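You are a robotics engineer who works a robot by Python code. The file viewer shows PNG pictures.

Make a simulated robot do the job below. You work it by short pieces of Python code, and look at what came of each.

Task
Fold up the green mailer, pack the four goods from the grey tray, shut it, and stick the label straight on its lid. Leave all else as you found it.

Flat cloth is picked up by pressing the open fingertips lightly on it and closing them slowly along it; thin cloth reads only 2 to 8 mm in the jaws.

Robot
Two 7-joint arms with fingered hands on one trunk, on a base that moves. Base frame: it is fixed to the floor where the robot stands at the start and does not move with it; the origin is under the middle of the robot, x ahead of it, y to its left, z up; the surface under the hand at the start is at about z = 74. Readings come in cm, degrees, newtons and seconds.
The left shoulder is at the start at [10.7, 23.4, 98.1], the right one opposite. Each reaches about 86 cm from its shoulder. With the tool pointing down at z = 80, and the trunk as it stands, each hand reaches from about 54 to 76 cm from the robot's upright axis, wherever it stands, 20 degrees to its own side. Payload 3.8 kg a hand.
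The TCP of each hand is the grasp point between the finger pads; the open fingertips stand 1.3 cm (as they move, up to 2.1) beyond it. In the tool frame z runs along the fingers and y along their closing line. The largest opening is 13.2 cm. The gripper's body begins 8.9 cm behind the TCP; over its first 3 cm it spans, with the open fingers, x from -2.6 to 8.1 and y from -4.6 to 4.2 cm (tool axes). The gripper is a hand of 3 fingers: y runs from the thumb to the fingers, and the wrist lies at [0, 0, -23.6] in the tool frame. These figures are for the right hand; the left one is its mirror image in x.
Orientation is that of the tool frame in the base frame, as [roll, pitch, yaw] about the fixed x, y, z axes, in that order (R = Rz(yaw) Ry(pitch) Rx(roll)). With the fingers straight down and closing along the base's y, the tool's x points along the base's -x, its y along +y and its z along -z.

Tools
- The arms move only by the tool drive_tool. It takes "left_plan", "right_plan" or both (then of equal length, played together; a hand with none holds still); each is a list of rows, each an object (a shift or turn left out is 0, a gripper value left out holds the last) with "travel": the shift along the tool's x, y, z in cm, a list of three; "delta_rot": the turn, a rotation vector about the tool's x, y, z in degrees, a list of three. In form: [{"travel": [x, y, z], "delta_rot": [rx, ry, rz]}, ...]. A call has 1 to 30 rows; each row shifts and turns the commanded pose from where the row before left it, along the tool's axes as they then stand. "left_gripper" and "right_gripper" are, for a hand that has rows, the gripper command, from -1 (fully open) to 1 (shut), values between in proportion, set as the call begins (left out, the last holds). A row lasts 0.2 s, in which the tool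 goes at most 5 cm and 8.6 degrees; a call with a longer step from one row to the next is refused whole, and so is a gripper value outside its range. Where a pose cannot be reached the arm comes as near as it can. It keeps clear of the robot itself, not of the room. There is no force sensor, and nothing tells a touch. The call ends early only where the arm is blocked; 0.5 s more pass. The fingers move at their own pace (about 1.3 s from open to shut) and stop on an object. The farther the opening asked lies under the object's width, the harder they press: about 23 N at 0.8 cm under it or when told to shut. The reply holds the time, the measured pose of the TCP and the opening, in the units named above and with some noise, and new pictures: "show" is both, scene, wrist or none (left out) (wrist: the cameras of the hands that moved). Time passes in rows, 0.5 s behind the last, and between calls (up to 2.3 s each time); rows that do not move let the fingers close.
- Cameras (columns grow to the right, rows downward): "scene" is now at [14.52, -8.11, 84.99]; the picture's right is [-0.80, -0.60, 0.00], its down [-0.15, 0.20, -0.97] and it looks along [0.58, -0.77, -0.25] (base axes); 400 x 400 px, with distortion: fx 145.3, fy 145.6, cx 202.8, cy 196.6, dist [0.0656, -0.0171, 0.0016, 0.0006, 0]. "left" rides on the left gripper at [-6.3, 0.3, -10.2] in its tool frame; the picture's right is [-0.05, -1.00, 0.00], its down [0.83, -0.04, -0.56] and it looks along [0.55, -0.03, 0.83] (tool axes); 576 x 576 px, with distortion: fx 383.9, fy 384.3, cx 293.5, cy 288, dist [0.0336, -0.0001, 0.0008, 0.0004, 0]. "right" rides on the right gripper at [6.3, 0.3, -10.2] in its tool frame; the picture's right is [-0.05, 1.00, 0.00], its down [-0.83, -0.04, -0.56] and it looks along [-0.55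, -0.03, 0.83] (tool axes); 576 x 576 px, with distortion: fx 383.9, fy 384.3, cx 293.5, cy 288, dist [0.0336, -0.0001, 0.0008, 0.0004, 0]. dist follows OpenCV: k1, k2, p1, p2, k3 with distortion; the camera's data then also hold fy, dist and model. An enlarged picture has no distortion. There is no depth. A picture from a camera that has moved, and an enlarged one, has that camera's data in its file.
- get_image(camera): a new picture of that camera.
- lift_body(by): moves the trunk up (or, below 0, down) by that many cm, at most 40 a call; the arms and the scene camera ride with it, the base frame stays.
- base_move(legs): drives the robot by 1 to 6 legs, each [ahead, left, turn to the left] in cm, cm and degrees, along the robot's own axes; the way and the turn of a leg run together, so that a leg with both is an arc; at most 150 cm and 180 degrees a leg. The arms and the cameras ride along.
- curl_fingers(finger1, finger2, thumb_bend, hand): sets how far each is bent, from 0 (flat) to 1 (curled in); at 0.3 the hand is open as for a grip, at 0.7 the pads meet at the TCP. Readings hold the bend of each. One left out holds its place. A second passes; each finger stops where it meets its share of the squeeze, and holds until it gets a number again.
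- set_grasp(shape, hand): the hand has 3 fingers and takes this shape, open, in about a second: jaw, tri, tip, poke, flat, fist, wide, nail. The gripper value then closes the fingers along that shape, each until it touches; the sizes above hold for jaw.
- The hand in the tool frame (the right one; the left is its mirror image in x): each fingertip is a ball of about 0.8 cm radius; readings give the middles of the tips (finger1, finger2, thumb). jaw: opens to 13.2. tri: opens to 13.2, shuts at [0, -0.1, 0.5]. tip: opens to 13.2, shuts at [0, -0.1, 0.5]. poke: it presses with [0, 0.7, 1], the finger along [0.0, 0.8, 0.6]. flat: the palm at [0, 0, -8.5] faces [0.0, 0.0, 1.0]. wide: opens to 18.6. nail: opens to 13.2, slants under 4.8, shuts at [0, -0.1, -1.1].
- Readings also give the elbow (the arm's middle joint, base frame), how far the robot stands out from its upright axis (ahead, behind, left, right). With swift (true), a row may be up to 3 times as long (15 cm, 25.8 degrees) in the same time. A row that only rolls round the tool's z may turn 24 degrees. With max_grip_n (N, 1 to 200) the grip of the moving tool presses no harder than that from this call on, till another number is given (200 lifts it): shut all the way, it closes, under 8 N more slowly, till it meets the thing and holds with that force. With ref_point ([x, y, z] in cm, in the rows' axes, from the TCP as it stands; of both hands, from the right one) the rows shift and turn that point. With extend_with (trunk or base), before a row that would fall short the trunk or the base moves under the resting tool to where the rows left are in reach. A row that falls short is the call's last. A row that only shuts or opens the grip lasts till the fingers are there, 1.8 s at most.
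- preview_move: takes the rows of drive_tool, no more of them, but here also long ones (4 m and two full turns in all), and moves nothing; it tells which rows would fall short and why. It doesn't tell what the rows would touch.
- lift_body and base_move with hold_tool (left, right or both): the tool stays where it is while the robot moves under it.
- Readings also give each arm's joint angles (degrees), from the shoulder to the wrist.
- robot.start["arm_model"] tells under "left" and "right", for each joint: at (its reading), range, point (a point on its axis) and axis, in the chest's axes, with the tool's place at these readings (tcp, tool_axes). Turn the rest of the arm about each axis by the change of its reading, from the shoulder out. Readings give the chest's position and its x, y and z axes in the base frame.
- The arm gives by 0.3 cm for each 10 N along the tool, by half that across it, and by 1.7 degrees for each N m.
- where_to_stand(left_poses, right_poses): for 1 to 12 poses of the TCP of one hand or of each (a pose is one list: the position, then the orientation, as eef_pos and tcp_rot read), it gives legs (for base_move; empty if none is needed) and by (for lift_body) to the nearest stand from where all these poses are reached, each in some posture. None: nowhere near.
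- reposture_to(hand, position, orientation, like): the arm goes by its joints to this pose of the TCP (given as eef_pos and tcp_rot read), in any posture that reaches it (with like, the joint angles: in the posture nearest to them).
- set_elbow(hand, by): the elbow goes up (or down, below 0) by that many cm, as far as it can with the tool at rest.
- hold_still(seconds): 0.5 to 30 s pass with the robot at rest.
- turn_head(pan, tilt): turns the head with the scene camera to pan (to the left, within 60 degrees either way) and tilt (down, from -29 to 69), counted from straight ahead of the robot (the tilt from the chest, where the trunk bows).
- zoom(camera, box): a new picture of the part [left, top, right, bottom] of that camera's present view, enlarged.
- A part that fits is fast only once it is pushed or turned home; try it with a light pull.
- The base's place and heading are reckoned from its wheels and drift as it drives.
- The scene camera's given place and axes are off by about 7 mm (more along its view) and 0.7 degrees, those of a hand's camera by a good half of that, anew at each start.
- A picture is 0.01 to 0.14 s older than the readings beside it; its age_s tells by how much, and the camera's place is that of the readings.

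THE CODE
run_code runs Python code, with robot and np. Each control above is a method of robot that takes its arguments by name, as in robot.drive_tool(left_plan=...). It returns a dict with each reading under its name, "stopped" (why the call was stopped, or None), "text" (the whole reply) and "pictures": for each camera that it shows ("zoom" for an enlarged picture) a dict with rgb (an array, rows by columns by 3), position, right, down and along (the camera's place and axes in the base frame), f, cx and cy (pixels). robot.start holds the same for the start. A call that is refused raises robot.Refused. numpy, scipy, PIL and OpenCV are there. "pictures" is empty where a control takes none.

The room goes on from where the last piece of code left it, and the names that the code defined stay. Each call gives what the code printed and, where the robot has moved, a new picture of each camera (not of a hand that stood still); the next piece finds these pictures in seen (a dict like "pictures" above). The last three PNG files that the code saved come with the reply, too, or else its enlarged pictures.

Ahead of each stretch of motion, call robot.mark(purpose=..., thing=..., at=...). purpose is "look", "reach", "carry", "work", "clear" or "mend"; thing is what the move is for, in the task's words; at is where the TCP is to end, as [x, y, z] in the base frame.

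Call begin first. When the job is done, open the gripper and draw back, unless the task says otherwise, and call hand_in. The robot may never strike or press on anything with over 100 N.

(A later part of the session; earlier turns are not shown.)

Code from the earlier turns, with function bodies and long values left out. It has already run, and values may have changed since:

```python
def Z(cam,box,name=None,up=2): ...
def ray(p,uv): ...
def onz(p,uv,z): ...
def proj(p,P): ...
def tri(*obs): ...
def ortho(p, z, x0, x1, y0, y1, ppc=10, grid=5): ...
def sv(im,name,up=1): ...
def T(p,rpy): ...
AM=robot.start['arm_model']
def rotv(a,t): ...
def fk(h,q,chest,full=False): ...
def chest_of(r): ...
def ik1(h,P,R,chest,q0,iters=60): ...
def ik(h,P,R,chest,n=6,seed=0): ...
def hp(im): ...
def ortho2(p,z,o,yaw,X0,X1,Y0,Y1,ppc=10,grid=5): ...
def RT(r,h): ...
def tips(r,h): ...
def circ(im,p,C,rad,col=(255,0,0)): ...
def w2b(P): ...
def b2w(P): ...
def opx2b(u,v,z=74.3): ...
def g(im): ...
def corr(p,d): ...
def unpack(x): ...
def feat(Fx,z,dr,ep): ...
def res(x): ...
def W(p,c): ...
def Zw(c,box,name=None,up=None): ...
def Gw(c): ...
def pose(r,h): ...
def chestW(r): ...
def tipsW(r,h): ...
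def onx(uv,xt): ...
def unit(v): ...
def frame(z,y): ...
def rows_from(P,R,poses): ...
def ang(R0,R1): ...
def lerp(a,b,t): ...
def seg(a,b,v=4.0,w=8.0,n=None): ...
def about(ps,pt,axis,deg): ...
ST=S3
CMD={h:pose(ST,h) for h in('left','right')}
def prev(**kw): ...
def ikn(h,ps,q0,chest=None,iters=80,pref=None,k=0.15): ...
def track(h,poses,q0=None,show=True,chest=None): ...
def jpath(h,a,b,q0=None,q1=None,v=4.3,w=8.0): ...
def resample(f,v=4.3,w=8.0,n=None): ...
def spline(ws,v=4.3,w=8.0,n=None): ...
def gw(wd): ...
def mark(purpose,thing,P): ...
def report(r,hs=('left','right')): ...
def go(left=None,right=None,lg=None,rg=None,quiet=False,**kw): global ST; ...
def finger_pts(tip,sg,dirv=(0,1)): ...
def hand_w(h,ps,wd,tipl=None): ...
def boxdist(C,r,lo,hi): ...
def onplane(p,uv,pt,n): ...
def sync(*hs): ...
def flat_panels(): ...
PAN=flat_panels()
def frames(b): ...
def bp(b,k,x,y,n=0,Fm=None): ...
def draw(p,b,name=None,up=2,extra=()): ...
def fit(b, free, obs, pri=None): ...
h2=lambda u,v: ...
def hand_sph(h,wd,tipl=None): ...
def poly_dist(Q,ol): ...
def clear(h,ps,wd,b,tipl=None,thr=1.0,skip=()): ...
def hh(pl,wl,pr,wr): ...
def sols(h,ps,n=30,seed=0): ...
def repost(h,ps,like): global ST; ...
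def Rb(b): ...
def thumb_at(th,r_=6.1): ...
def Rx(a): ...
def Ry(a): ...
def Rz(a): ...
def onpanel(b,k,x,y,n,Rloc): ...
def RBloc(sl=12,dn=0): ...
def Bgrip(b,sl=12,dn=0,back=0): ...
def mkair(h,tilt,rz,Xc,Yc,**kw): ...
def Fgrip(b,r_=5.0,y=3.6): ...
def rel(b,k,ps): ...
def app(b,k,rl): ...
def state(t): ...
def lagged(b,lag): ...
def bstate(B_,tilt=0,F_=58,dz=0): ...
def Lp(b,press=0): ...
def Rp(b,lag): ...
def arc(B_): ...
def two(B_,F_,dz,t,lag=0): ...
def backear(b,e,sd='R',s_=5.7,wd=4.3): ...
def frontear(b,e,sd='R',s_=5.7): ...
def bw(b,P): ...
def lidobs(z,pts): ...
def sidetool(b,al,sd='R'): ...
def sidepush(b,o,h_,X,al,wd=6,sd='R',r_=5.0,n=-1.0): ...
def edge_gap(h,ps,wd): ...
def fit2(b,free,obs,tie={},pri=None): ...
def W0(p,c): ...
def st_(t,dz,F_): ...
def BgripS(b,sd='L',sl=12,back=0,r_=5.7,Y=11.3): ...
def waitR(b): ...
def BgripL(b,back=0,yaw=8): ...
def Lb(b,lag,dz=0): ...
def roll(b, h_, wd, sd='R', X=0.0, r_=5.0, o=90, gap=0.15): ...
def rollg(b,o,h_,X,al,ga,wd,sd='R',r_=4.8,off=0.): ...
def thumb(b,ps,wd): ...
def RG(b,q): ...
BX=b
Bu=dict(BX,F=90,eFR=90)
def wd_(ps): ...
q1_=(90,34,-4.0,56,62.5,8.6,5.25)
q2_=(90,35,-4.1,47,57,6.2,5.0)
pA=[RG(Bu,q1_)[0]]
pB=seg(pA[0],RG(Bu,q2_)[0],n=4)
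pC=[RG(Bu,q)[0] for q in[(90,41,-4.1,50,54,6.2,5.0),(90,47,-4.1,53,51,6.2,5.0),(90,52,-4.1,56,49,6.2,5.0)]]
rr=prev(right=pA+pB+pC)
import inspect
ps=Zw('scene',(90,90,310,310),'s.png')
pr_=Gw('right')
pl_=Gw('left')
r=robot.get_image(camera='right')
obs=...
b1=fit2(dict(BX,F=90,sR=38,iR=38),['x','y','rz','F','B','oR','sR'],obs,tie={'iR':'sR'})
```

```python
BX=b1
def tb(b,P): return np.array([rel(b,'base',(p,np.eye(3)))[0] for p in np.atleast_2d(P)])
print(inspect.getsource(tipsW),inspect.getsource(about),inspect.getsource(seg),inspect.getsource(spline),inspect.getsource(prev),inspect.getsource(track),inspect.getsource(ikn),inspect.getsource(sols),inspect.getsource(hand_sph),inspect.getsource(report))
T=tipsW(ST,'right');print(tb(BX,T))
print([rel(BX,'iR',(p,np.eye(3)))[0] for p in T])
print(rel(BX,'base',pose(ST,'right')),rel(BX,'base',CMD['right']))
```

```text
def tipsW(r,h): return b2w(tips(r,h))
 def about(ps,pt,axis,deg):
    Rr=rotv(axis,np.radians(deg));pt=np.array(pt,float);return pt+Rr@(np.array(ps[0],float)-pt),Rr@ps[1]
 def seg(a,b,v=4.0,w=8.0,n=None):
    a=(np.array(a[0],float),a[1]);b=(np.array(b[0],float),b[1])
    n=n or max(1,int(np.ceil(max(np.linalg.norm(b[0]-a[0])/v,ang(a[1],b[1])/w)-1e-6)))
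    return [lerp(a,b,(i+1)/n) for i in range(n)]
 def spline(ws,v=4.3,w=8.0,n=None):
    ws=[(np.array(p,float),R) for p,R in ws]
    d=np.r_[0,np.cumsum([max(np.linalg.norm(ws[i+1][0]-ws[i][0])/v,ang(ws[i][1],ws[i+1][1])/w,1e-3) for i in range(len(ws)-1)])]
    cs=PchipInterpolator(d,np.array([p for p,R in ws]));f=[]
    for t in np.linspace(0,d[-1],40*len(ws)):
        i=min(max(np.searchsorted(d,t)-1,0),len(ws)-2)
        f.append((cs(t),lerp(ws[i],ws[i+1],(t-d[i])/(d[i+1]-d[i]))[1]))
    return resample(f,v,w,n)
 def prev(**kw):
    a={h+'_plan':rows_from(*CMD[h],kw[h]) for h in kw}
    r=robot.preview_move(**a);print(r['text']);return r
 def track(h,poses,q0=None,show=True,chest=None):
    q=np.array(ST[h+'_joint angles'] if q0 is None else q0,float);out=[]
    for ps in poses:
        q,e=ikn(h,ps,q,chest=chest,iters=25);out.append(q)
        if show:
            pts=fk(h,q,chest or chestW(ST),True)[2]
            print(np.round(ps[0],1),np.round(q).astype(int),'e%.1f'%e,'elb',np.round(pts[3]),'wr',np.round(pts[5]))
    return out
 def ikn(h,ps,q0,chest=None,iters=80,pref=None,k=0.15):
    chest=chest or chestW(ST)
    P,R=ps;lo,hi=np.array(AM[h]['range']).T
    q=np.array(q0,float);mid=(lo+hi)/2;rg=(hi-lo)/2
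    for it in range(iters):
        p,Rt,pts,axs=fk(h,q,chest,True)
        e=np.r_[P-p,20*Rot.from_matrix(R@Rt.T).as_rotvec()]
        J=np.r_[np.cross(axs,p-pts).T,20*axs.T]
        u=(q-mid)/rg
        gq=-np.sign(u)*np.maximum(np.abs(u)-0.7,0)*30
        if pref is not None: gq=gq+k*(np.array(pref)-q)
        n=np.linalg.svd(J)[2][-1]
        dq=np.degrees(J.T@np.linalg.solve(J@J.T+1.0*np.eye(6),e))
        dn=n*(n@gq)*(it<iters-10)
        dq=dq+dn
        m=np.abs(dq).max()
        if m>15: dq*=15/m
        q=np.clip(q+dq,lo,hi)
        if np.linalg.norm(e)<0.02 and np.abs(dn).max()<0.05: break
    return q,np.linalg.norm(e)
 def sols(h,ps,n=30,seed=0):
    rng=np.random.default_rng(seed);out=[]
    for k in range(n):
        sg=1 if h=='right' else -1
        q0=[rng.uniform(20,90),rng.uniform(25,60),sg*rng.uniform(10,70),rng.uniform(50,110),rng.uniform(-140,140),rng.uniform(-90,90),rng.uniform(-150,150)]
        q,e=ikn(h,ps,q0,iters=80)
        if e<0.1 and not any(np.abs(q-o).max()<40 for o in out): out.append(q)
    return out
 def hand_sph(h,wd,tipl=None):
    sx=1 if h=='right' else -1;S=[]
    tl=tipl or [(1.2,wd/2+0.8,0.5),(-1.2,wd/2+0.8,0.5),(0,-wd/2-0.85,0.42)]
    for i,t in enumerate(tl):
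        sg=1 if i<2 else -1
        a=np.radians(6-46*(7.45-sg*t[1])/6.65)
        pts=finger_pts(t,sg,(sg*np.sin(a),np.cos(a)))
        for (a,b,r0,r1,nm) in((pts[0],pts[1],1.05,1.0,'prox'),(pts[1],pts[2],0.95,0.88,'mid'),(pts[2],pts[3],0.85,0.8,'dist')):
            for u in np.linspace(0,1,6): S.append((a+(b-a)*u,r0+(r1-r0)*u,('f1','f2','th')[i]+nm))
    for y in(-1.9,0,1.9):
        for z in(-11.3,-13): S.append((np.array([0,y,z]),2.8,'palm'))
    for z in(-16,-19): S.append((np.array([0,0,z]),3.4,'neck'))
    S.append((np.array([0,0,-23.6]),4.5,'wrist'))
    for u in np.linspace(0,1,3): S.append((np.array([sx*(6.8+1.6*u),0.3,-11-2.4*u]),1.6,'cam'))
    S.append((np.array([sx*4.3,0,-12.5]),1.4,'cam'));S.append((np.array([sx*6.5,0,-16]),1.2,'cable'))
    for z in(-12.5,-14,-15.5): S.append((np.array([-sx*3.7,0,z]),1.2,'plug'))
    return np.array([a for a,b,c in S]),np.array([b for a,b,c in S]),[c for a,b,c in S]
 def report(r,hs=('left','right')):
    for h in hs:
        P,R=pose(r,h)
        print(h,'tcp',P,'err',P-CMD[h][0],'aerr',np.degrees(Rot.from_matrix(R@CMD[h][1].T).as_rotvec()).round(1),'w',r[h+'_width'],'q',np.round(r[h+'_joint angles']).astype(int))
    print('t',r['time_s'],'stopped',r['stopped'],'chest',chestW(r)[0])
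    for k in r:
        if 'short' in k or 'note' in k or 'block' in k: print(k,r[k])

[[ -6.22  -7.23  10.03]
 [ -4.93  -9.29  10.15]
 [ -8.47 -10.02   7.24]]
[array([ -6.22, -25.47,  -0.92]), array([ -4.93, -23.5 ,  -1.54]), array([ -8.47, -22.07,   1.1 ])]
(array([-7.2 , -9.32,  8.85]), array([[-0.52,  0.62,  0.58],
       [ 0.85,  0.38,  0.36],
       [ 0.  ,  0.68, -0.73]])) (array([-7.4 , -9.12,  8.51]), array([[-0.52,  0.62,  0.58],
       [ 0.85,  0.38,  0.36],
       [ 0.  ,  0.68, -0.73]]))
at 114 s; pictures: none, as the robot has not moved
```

```python
from scipy.optimize import brentq
TL=np.array(ST['right_fingertips'])
def panel_h(b,ps,tl,sd='R',o=90):
    # largest h forced by the two finger balls
    def gap(h_):
        bb=dict(b);bb['o'+sd]=o;bb['s'+sd]=h_;bb['i'+sd]=h_
        return min(-rel(bb,'i'+sd,(ps[0]+ps[1]@t,np.eye(3)))[0][2]-0.94 for t in tl[:2])
    try: return brentq(gap,20,95)
    except Exception: return None
def bythumb(b,Tb,al,ga,tl,sd='R'):
    sg=-1 if sd=='R' else 1
    R=Rz(sg*ga)@sidetool(b,al,sd);return (bp(b,'base',*Tb)-R@tl[2],R)
print(AM['right']['range'])
print('now',panel_h(BX,pose(ST,'right'),TL))
for Tb,al,ga in [((-8.7,-10.0,6.8),50,56),((-8.85,-10.0,6.4),56,54),((-8.9,-10.0,6.3),62,52),((-8.9,-10.0,6.3),68,50),((-8.9,-10.0,6.3),74,48),((-8.9,-10.0,6.0),76,46)]:
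    p=bythumb(BX,Tb,al,ga,TL);h_=panel_h(BX,p,TL);bb=dict(BX,oR=90,sR=h_,iR=h_,F=89)
    print(al,round(h_,1),[rel(bb,'iR',(p[0]+p[1]@t,np.eye(3)))[0] for t in TL[:2]],clear('right',p,3.4,bb,tipl=[tuple(t) for t in TL],thr=0.6));track('right',[p])
```

```text
[[-66.0, 170.0], [-23.0, 147.0], [-147.0, 147.0], [2.0, 144.0], [-164.0, 164.0], [-115.0, 115.0], [-172.0, 172.0]]
now 37.83094211754774
50 41.2 [array([ -6.46, -25.3 ,  -0.94]), array([ -5.08, -23.33,  -1.32])] {'F': (-0.3, 'thdist-'), 'iR': (-0.0, 'f1dist-')}
[ -5.2 -14.7  82.5] [ 17  28  -8 141  41 -89  -8] e0.0 elb [-36. -40.  84.] wr [-16. -26. 101.]
56 45.6 [array([ -6.5 , -25.3 ,  -0.94]), array([ -5.05, -23.35,  -1.02])] {'F': (-0.2, 'thdist-'), 'iR': (0.0, 'f1dist-')}
[ -5.3 -14.6  81.9] [ 23  33 -13 139  43 -92  -2] e0.0 elb [-33. -42.  86.] wr [-14. -25. 102.]
62 49.1 [array([ -6.5, -25.4,  -1.1]), array([ -4.97, -23.52,  -0.94])] {'F': (-0.1, 'thdist-'), 'iR': (0.0, 'f2dist-')}
[ -5.3 -14.4  81.6] [ 29  38 -18 137  46 -96   3] e0.0 elb [-29. -43.  88.] wr [-12. -23. 103.]
68 52.1 [array([ -6.49, -25.52,  -1.29]), array([ -4.89, -23.72,  -0.94])] {'F': (-0.1, 'thdist-'), 'iR': (-0.0, 'f2dist-')}
[ -5.3 -14.3  81.4] [ 36  41 -24 134  50 -99   7] e0.0 elb [-25. -44.  90.] wr [-11. -21. 103.]
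74 54.9 [array([ -6.52, -25.65,  -1.44]), array([ -4.85, -23.96,  -0.94])] {'F': (-0.1, 'thdist-'), 'iR': (-0.0, 'f2dist-')}
[ -5.3 -14.2  81.2] [  44   44  -31  131   55 -100   11] e0.0 elb [-22. -44.  92.] wr [ -9. -20. 104.]
76 57.5 [array([ -6.63, -25.76,  -1.57]), array([ -4.9 , -24.17,  -0.94])] {'F': (-0.1, 'thdist-'), 'iR': (-0.0, 'f2dist-')}
[ -5.3 -14.1  80.9] [  46   45  -33  130   56 -100   11] e0.0 elb [-21. -44.  93.] wr [ -8. -19. 104.]
at 114 s; pictures: none, as the robot has not moved
```

```python
err=pose(ST,'right')[0]-CMD['right'][0]
ws=[CMD['right']]
for Tb,al,ga in [((-8.75,-10.0,6.8),50,56),((-8.9,-10.0,6.4),56,54),((-8.9,-10.0,6.3),62,52),((-8.9,-10.0,6.3),68,50),((-8.9,-10.0,6.3),73,48)]:
    p=bythumb(BX,Tb,al,ga,TL);ws.append((p[0]-err*0.8,p[1]))
pa=spline(ws,v=1.0,w=4.5);print(len(pa))
r=prev(right=pa)
if not any('short' in k for k in r):
    mark('work','right inner wall of the mailer',pa[-1][0]);go(right=pa)
    print(tb(BX,tipsW(ST,'right')),ST['right_fingertips'])
ps=Zw('scene',(170,100,330,260),'s.png');pl_=Zw('left',(330,0,576,246),'l.png');pr_=Gw('right');sv(pr_['rgb'],'r.png',2)
```

```text
7
every row is in reach
right fingertips at the last pose, as now bent (base frame): [[33.3, -53.9, 81.3], [34.9, -55.7, 81.3], [30.8, -57.6, 80.2]]
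right tcp [ -5.33 -14.08  81.19] err [0.16 0.01 0.19] aerr [-0.4  0.1  0.3] w 6.25 q [  38   33  -22  131   47 -110    2]
t 115.9 stopped None chest [-41.23  -1.09 113.7 ]
[[ -5.3   -5.07   7.59]
 [ -3.63  -6.78   7.69]
 [-10.07 -11.13   5.51]] [[1.21, 3.88, 0.58], [-1.18, 3.99, 0.51], [-0.06, -4.0, 0.4]]
at 116 s; pictures: scene, right, s.png, l.png, r.png
```

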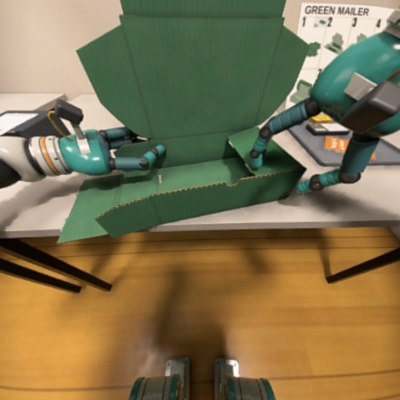

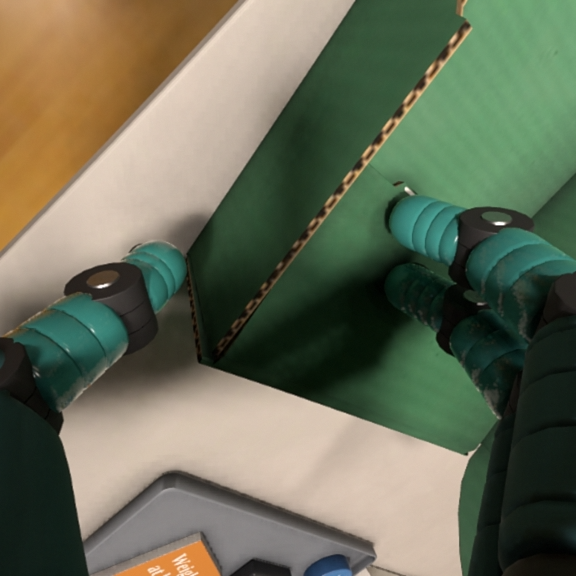

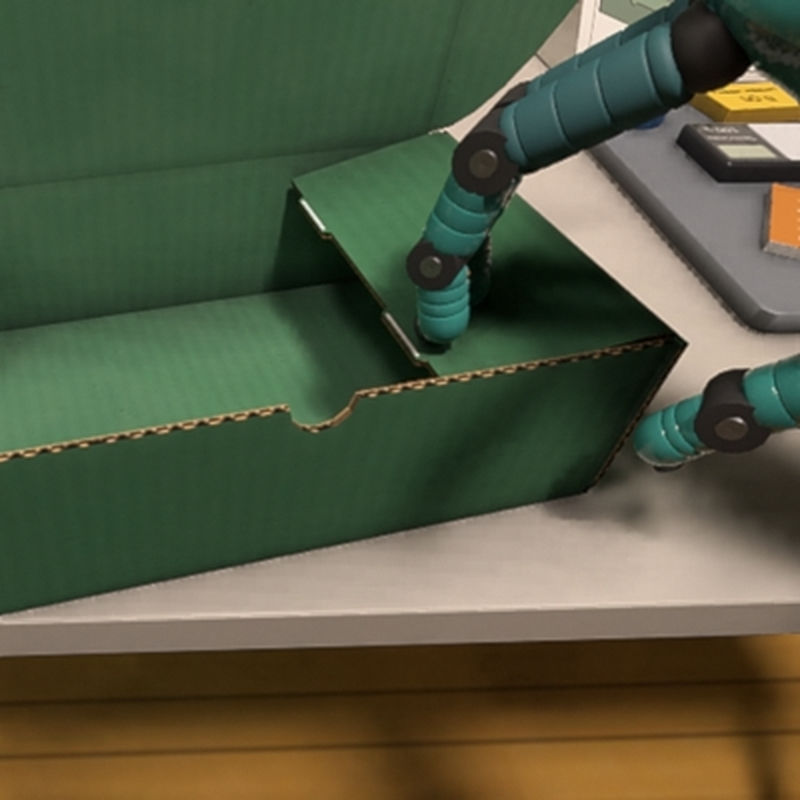

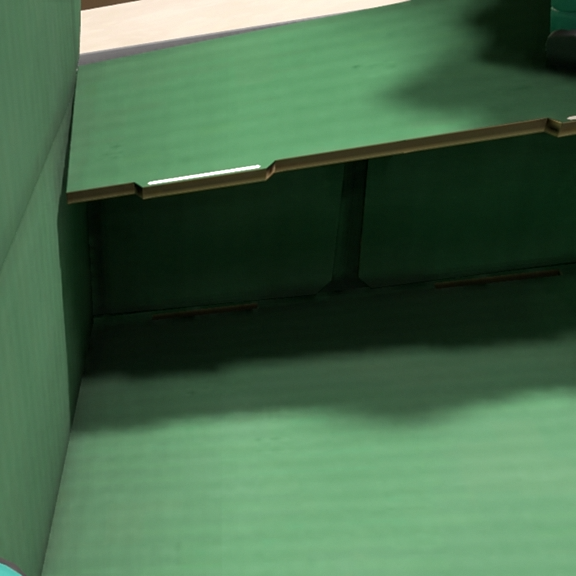

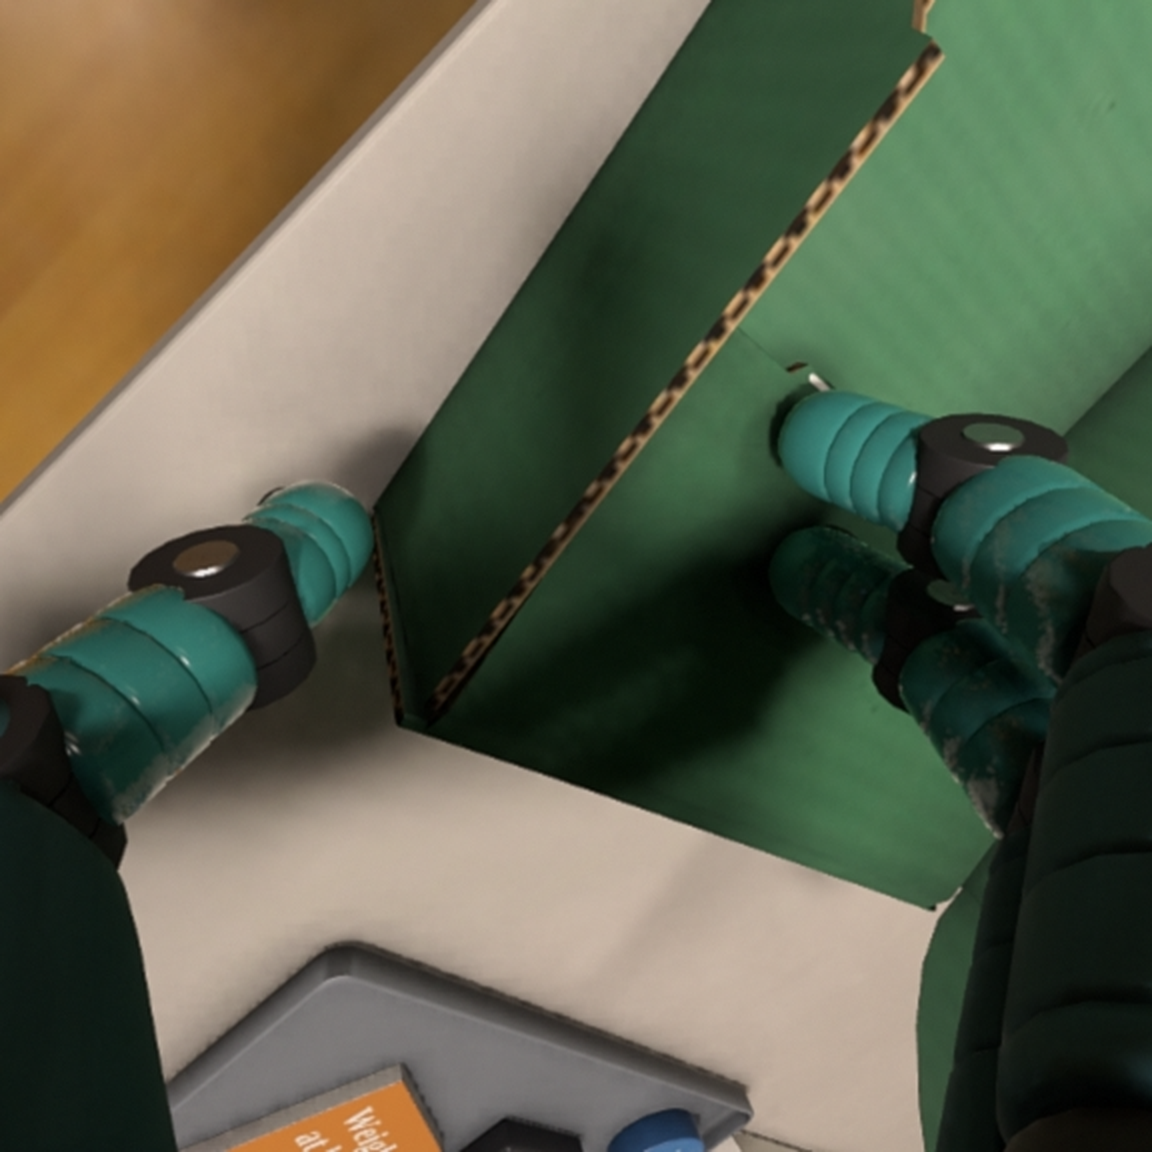

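```python
obs=[(ps,h2(293,181),'iR',7.35,-27.45),(ps,h2(688,343),'oR',-8.05,-19.65,-0.1),(ps,h2(445,130),'oR',8.05,-19.65),(ps,h2(587,492),'F',-7.95,-12.05),(ps,h2(324,400),'F',-15.25,0),
(pr_,h2(400,722),'oR',-8.05,-19.65),(pr_,h2(934,908),'oR',8.05,-19.65),(pr_,h2(376,512),'oR',-7.9,-12.3),(pr_,h2(432,716),'F',-15.25,-12.05),(pl_,(67,198),'iR',7.35,-27.45),(pl_,(204,310),'base',4.2,-11.7),(pl_,(497,279),'base',-4.2,-11.7),(pr_,h2(935,48),'F',-15.25,-1.2)]
b1=fit2(dict(BX,sR=52,iR=52),['x','y','rz','F','oR','sR'],obs,tie={'iR':'sR'})
draw(ps,b1,'s.png');draw(pr_,b1,'r.png')
TL=np.array(ST['right_fingertips']);print(panel_h(b1,pose(ST,'right'),TL,o=b1['oR']),[rel(b1,'iR',(p,np.eye(3)))[0] for p in tipsW(ST,'right')])
```

```text
{'x': -0.2, 'y': -4.2, 'rz': 13.8, 'F': 91.8, 'oR': 90.3, 'sR': 50.8} res [0.09 0.17 0.2  0.22 0.18 0.08 0.04 0.03 0.04 0.09 0.13 0.12 0.21]
50.4594835540888 [array([ -5.26, -27.06,  -1.26]), array([ -3.61, -25.35,  -1.  ]), array([-10.09, -21.61,   2.02])]
at 116 s; pictures: s.png, r.png
```

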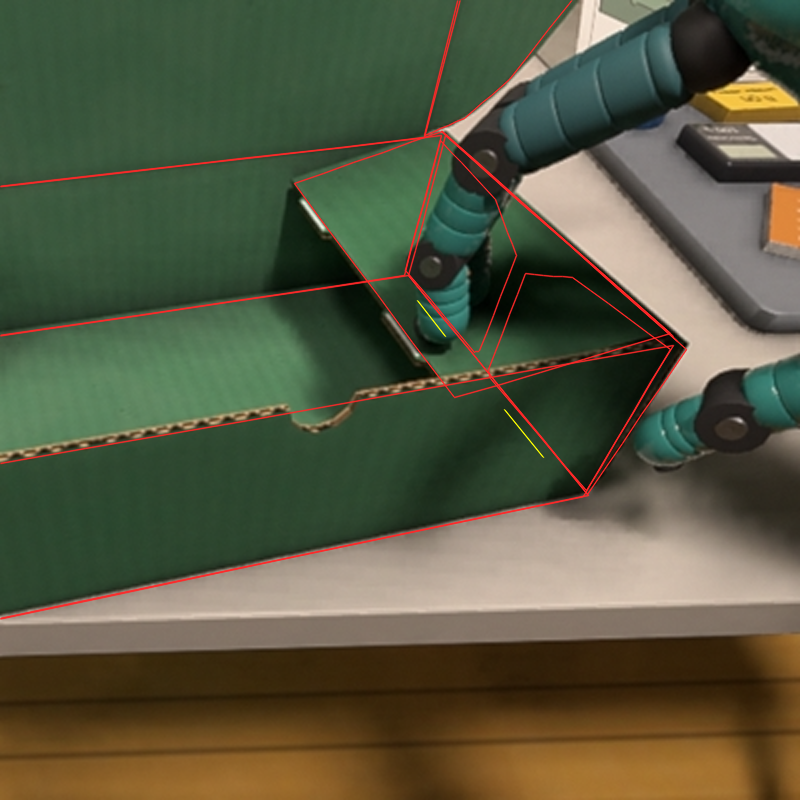

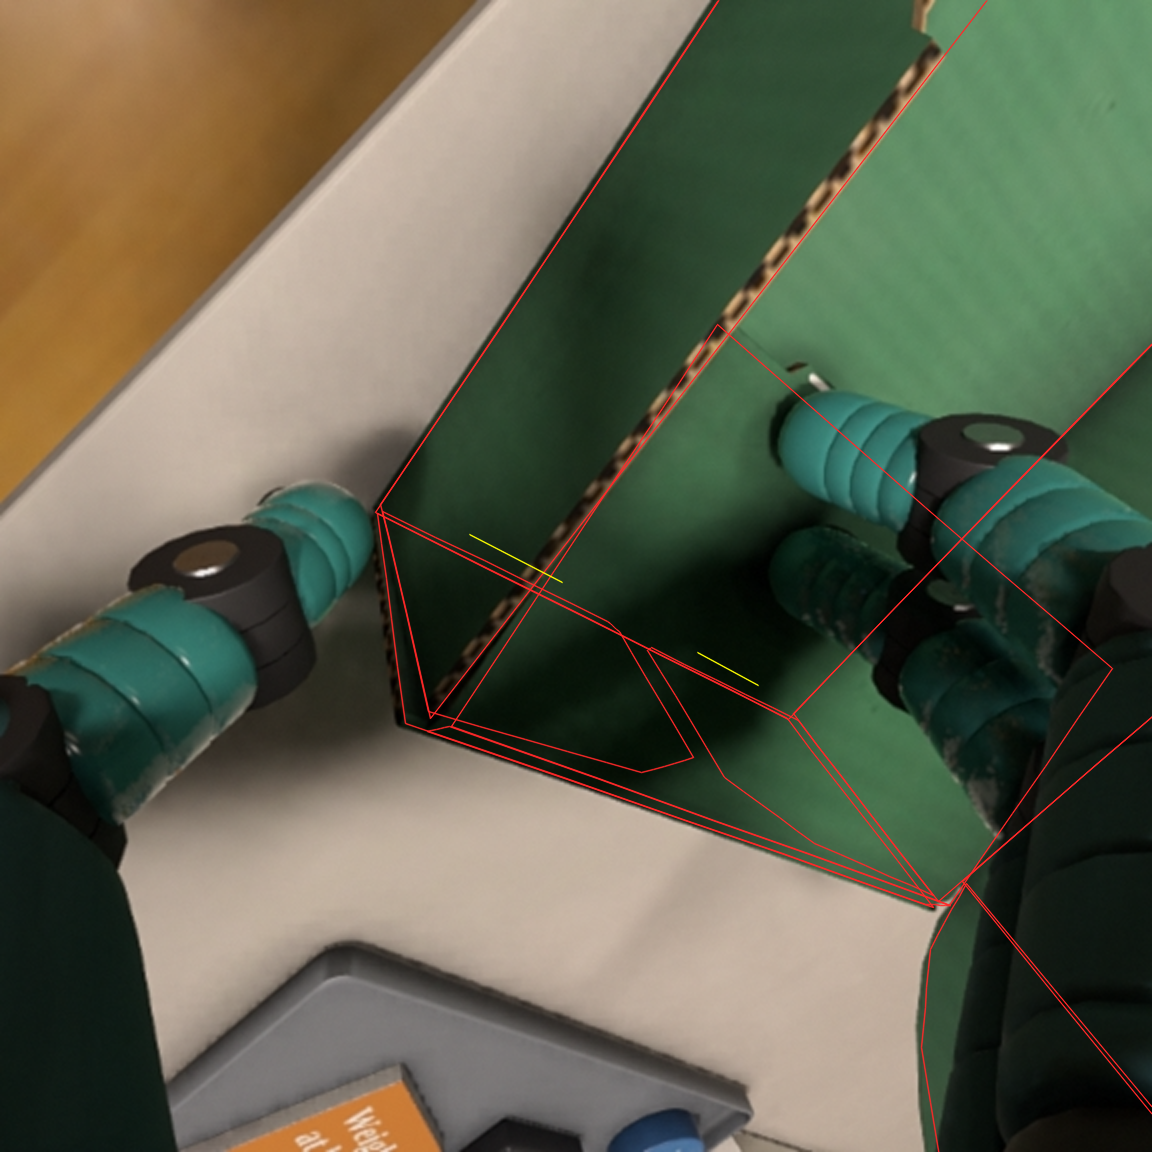

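```python
BX=b1
def tl_(wd): return np.array([[1.2,wd/2+0.82,0.53],[-1.2,wd/2+0.82,0.53],[0,-wd/2-0.87,0.42]])
def byf2(b,h_,X,r_,al,ga,wd,sd='R',o=90):
    sg=-1 if sd=='R' else 1
    bb=dict(b);bb['o'+sd]=o;bb['s'+sd]=h_;bb['i'+sd]=h_
    R=Rz(sg*ga)@sidetool(b,al,sd);t=tl_(wd)[1 if sd=='R' else 0]
    return (bp(bb,'i'+sd,X,sg*(20.3+r_),-0.95)-R@t,R),bb
WD=7.8
K=[(51.5,-3.6,5.05,72,46),(53,-3.7,5.0,72,38),(54.5,-3.7,4.95,72,30),(56,-3.6,4.9,72,22),(57,-3.5,4.9,73,14),(58,-3.4,4.85,74,7),(59,-3.3,4.8,75,0)]
pa=[]
for k in K:
    p,bb=byf2(BX,*k,WD);pa.append(p)
    print(k,tb(BX,p[0]+tl_(WD)@p[1].T).round(1).tolist(),clear('right',p,WD,bb,thr=1.0),edge_gap if 0 else '')
track('right',pa)
print(hh(CMD['left'],0,pa[-1],WD))
pa=[(p-np.array([0.1,0,0.15]),R) for p,R in pa]
r=prev(right=pa)
```

```text
(51.5, -3.6, 5.05, 72, 46) [[-5.3, -4.9, 7.5], [-3.6, -6.7, 7.5], [-11.0, -12.1, 4.7]] {'iR': (0.0, 'f2dist-')} 
(53, -3.7, 5.0, 72, 38) [[-5.6, -5.2, 7.3], [-3.7, -6.7, 7.3], [-10.2, -13.1, 4.4]] {'iR': (0.0, 'f2dist-')} 
(54.5, -3.7, 4.95, 72, 30) [[-5.8, -5.6, 7.0], [-3.7, -6.8, 7.0], [-9.3, -14.0, 4.2]] {'F': (1.0, 'f1dist+'), 'iR': (0.0, 'f2dist-')} 
(56, -3.6, 4.9, 72, 22) [[-5.8, -6.0, 6.8], [-3.6, -6.9, 6.8], [-8.1, -14.8, 3.9]] {'F': (0.9, 'f1dist+'), 'iR': (0.0, 'f2dist-')} 
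(57, -3.5, 4.9, 73, 14) [[-5.8, -6.3, 6.6], [-3.5, -6.9, 6.6], [-6.9, -15.4, 3.9]] {'F': (0.9, 'f1dist+'), 'iR': (0.0, 'f2dist-')} 
(58, -3.4, 4.85, 74, 7) [[-5.8, -6.7, 6.4], [-3.4, -7.0, 6.4], [-5.7, -15.9, 3.9]] {'F': (1.0, 'f1dist+'), 'iR': (0.0, 'f2dist-')} 
(59, -3.3, 4.8, 75, 0) [[-5.7, -7.1, 6.3], [-3.3, -7.1, 6.3], [-4.5, -16.3, 3.9]] {'iR': (0.0, 'f2dist-')} 
[ -5.6 -14.8  80.7] [ 45  52 -35 132  58 -91  11] e0.0 elb [-22. -47.  95.] wr [ -9. -21. 103.]
[ -5.2 -15.4  80.5] [ 49  58 -40 130  63 -83   3] e0.0 elb [-21. -49.  98.] wr [ -8. -22. 103.]
[ -4.6 -15.8  80.2] [ 50  59 -41 127  68 -81  -7] e0.0 elb [-21. -49.  99.] wr [ -7. -23. 103.]
[ -3.9 -16.2  80. ] [ 52  60 -41 123  71 -80 -18] e0.0 elb [-20. -49. 100.] wr [ -5. -23. 102.]
[ -3.2 -16.4  79.9] [ 55  59 -43 120  75 -81 -27] e0.0 elb [-19. -48. 100.] wr [ -3. -23. 102.]
[ -2.5 -16.6  79.8] [ 58  59 -46 117  77 -81 -35] e0.0 elb [-18. -48. 101.] wr [ -2. -23. 102.]
[ -1.8 -16.7  79.7] [ 62  59 -50 114  80 -81 -43] e0.0 elb [-17. -47. 102.] wr [ -0. -23. 103.]
(18.5, 'thdist', 'f2dist')
every row is in reach
right fingertips at the last pose, as now bent (base frame): [[34.1, -55.8, 80.1], [36.5, -55.7, 80.2], [35.2, -63.5, 78.2]]
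at 116 s; pictures: scene
```

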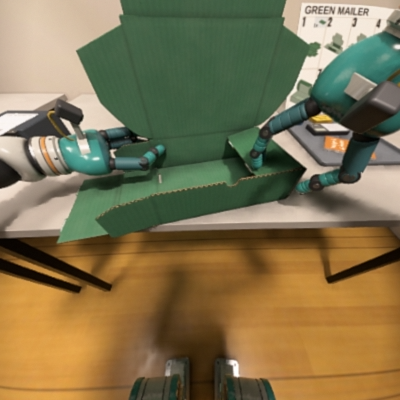

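```python
WD=7.3
pa=[]
for k in K:
    p,bb=byf2(BX,*k,WD);pa.append((p[0]-np.array([0.1,0,0.15]),p[1]));print(clear('right',p,WD,bb,thr=0.9))
mark('work','right inner wall of the mailer',pa[-1][0]);go(right=pa,rg=gw(WD))
print(tb(BX,tipsW(ST,'right')),ST['right_fingertips'],ST['right_bend'])
ps=Zw('scene',(170,100,330,260),'s.png');pl_=Zw('left',(330,0,576,246),'l.png');pr_=Gw('right');draw(pr_,dict(BX,sR=59,iR=59),'r.png')
```

```text
{'iR': (0.0, 'f2dist-')}
{'iR': (0.0, 'f2dist-')}
{'oR': (0.8, 'thdist-'), 'iR': (0.0, 'f2dist-')}
{'iR': (0.0, 'f2dist-')}
{'iR': (0.0, 'f2dist-')}
{'iR': (0.0, 'f2dist-')}
{'iR': (0.0, 'f1dist-')}
right tcp [ -1.83 -16.69  79.78] err [ 0.08 -0.23  0.15] aerr [-0.   0.5  0.7] w 7.45 q [ 50  46 -31 112  70 -98 -48]
t 117.8 stopped None chest [-41.25  -1.08 113.74]
[[ -5.77  -7.23   6.34]
 [ -3.37  -7.23   6.22]
 [ -4.43 -16.06   4.05]] [[1.15, 4.54, 0.5], [-1.25, 4.49, 0.59], [-0.11, -4.59, 0.4]] [0.47, 0.47, 0.48]
at 118 s; pictures: scene, right, s.png, l.png, r.png
```

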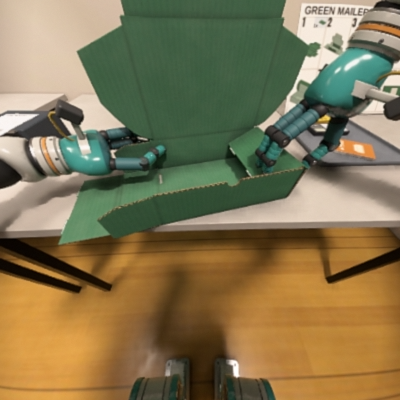

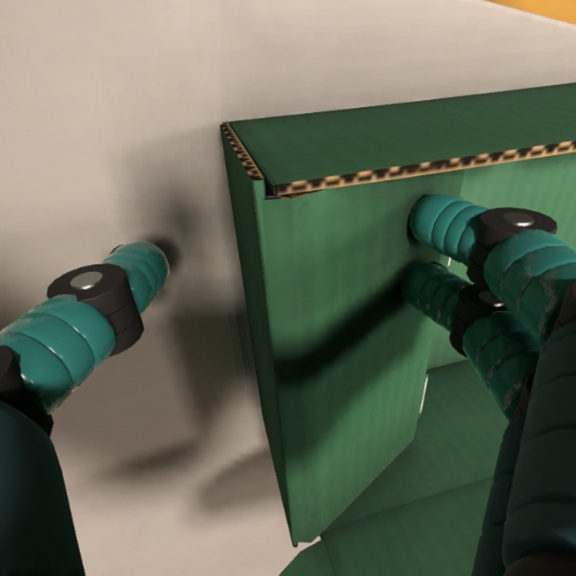

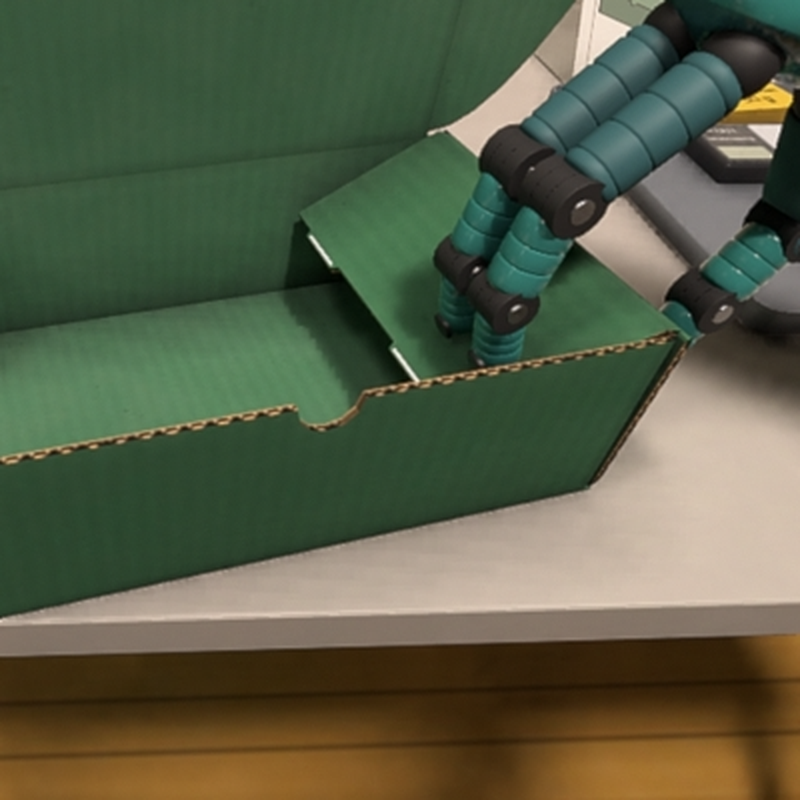

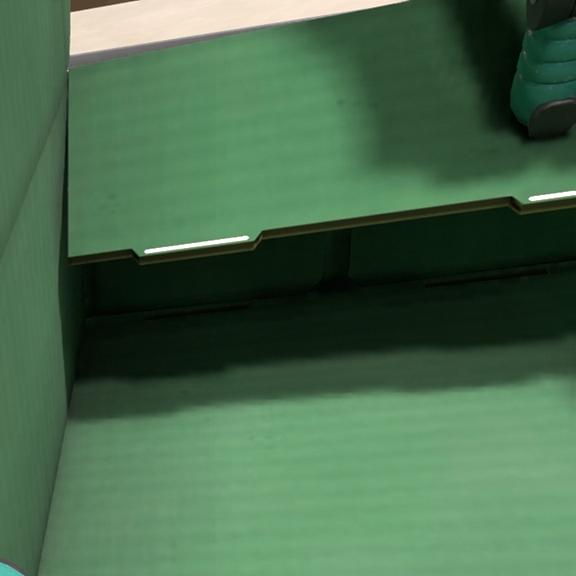

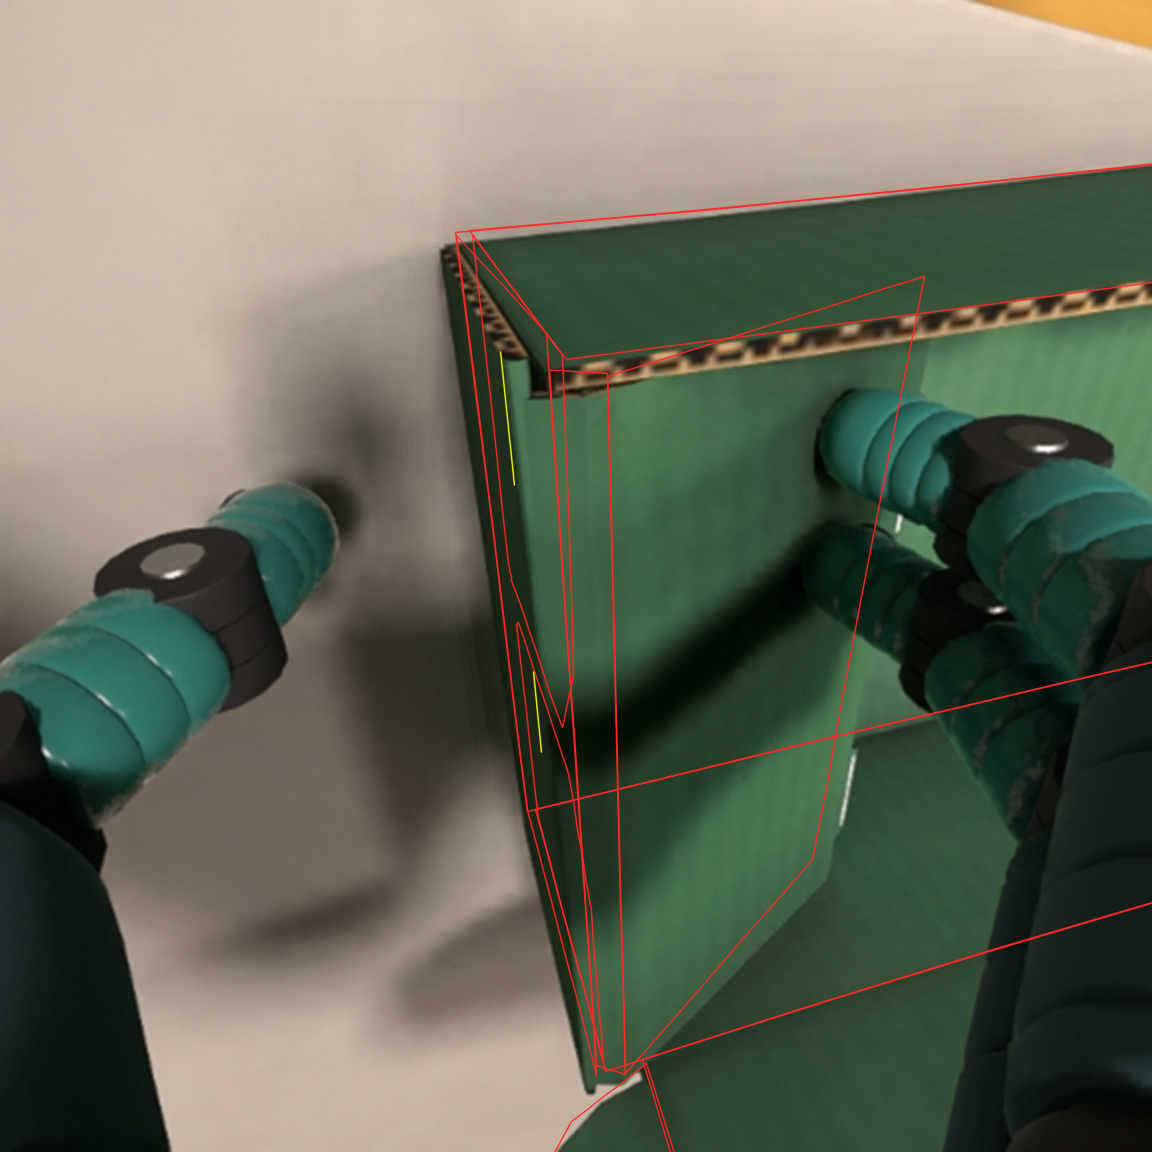

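```python
print(rel(BX,'base',pose(ST,'right'))[0],rel(BX,'base',CMD['right'])[0])
def at(b,X,Y,Z,al,sd='R'): return (bp(b,'base',X,Y,Z),sidetool(b,al,sd))
pa=[at(BX,-4.55,-11.55,4.9,77),at(BX,-4.55,-11.7,4.3,80),at(BX,-4.55,-11.85,3.85,83),at(BX,-4.55,-12.0,3.6,86),at(BX,-4.55,-12.05,3.5,87)]
pa+= [pa[-1]]*2
r=prev(right=pa);track('right',pa[-1:])
if not any('short' in k for k in r):
    go(right=pa,rg=1.0)
    print(tb(BX,tipsW(ST,'right')),ST['right_fingertips'],ST['right_bend'])
ps=Zw('scene',(170,100,330,260),'s.png');pl_=Zw('left',(330,0,576,246),'l.png');pr_=Gw('right');sv(pr_['rgb'],'r.png',2)
```

```text
[ -4.57 -11.73   5.63] [ -4.6  -11.49   5.48]
every row is in reach
right fingertips at the last pose, as now bent (base frame): [[34.1, -55.5, 77.4], [36.5, -55.6, 77.3], [35.2, -64.6, 77.1]]
[ -1.7 -17.   77.6] [ 65  54 -56 114  69 -90 -35] e0.0 elb [-15. -45. 101.] wr [ -1. -18. 101.]
right tcp [ -1.48 -17.08  77.93] err [ 0.26 -0.09  0.28] aerr [-0.2  0.6  0.4] w 5.0 q [  56   46  -42  113   62 -101  -41]
t 119.7 stopped None chest [-41.22  -1.1  113.67]
[[ -5.6   -7.54   3.58]
 [ -3.14  -7.3    3.48]
 [ -4.36 -14.23   3.24]] [[1.25, 4.65, 0.45], [-1.22, 4.87, 0.53], [0.04, -2.06, 0.44]] [0.46, 0.46, 0.63]
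at 120 s; pictures: scene, right, s.png, l.png, r.png
```

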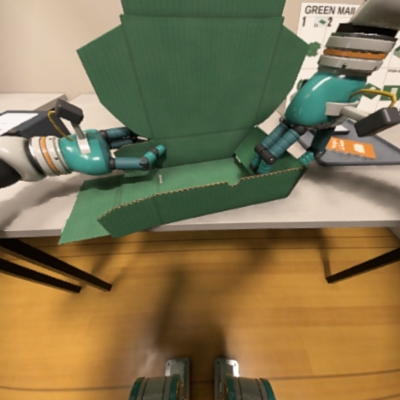

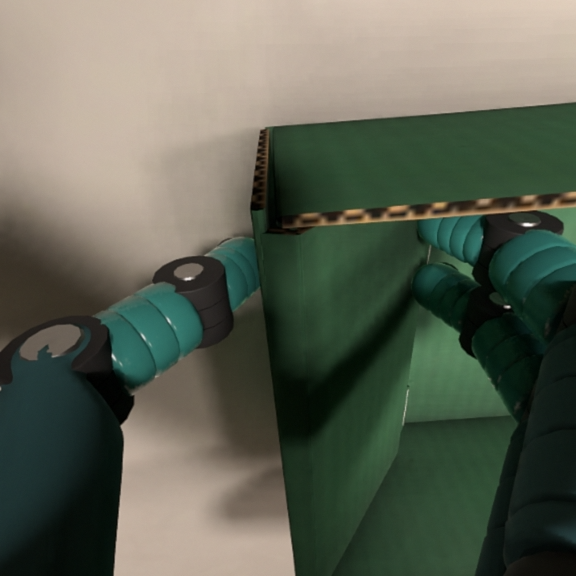

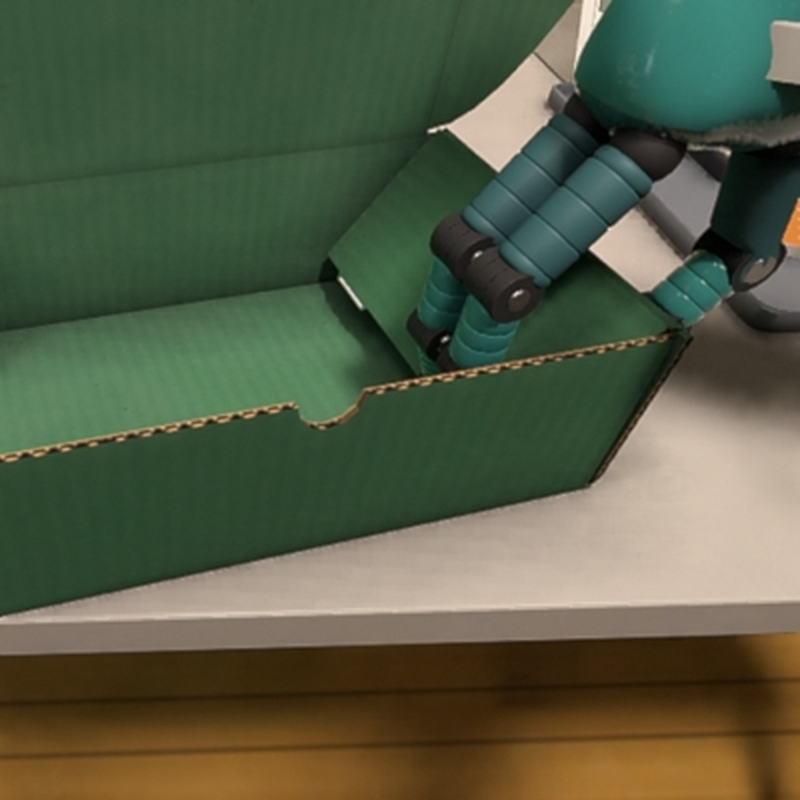

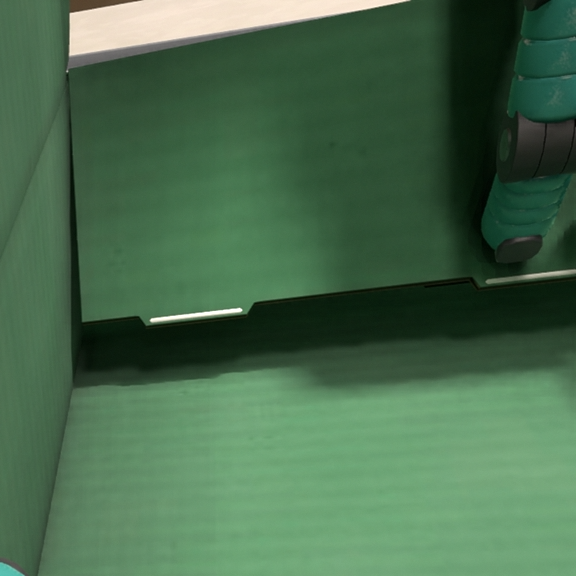

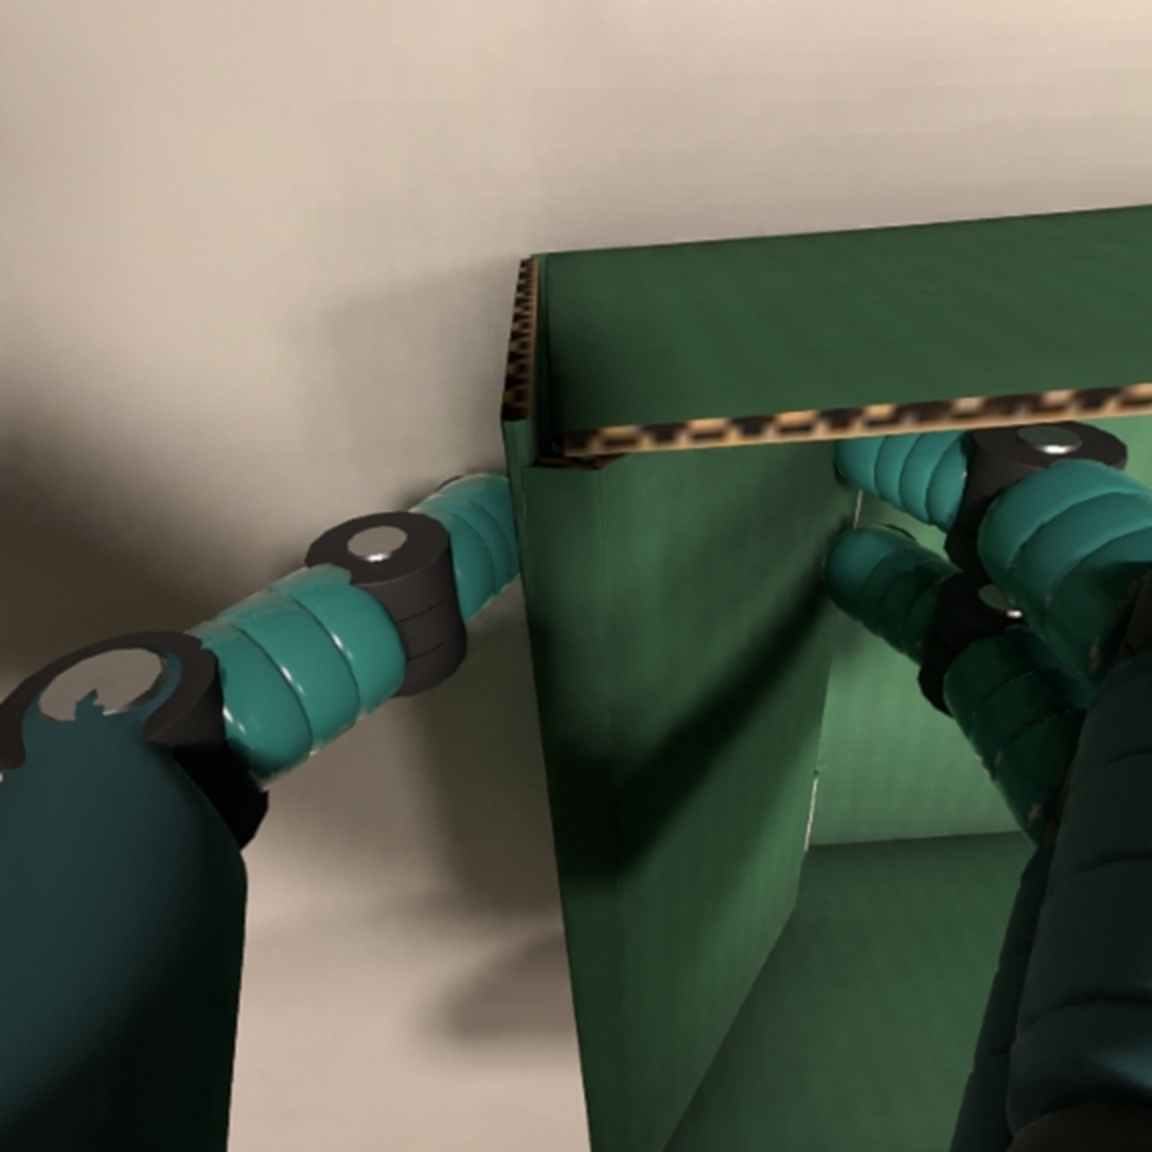

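```python
go(right=[CMD['right']],rg=1.0)
print(tb(BX,tipsW(ST,'right')),ST['right_fingertips'],ST['right_bend'])
ps=Zw('scene',(170,100,330,260),'s.png');pl_=Zw('left',(330,0,576,246),'l.png');pr_=Gw('right');sv(pr_['rgb'],'r.png',2)
```

```text
right tcp [ -1.68 -17.11  77.76] err [ 0.06 -0.12  0.11] aerr [-0.3  0.4  0.4] w 3.89 q [  56   46  -42  113   62 -101  -41]
t 120.9 stopped None chest [-41.21  -1.13 113.67]
[[ -5.75  -7.9    3.29]
 [ -3.35  -7.71   3.32]
 [ -4.47 -13.29   3.22]] [[1.2, 4.27, 0.54], [-1.2, 4.44, 0.5], [-0.05, -1.13, 0.33]] [0.49, 0.48, 0.68]
at 122 s; pictures: scene, right, s.png, l.png, r.png
```

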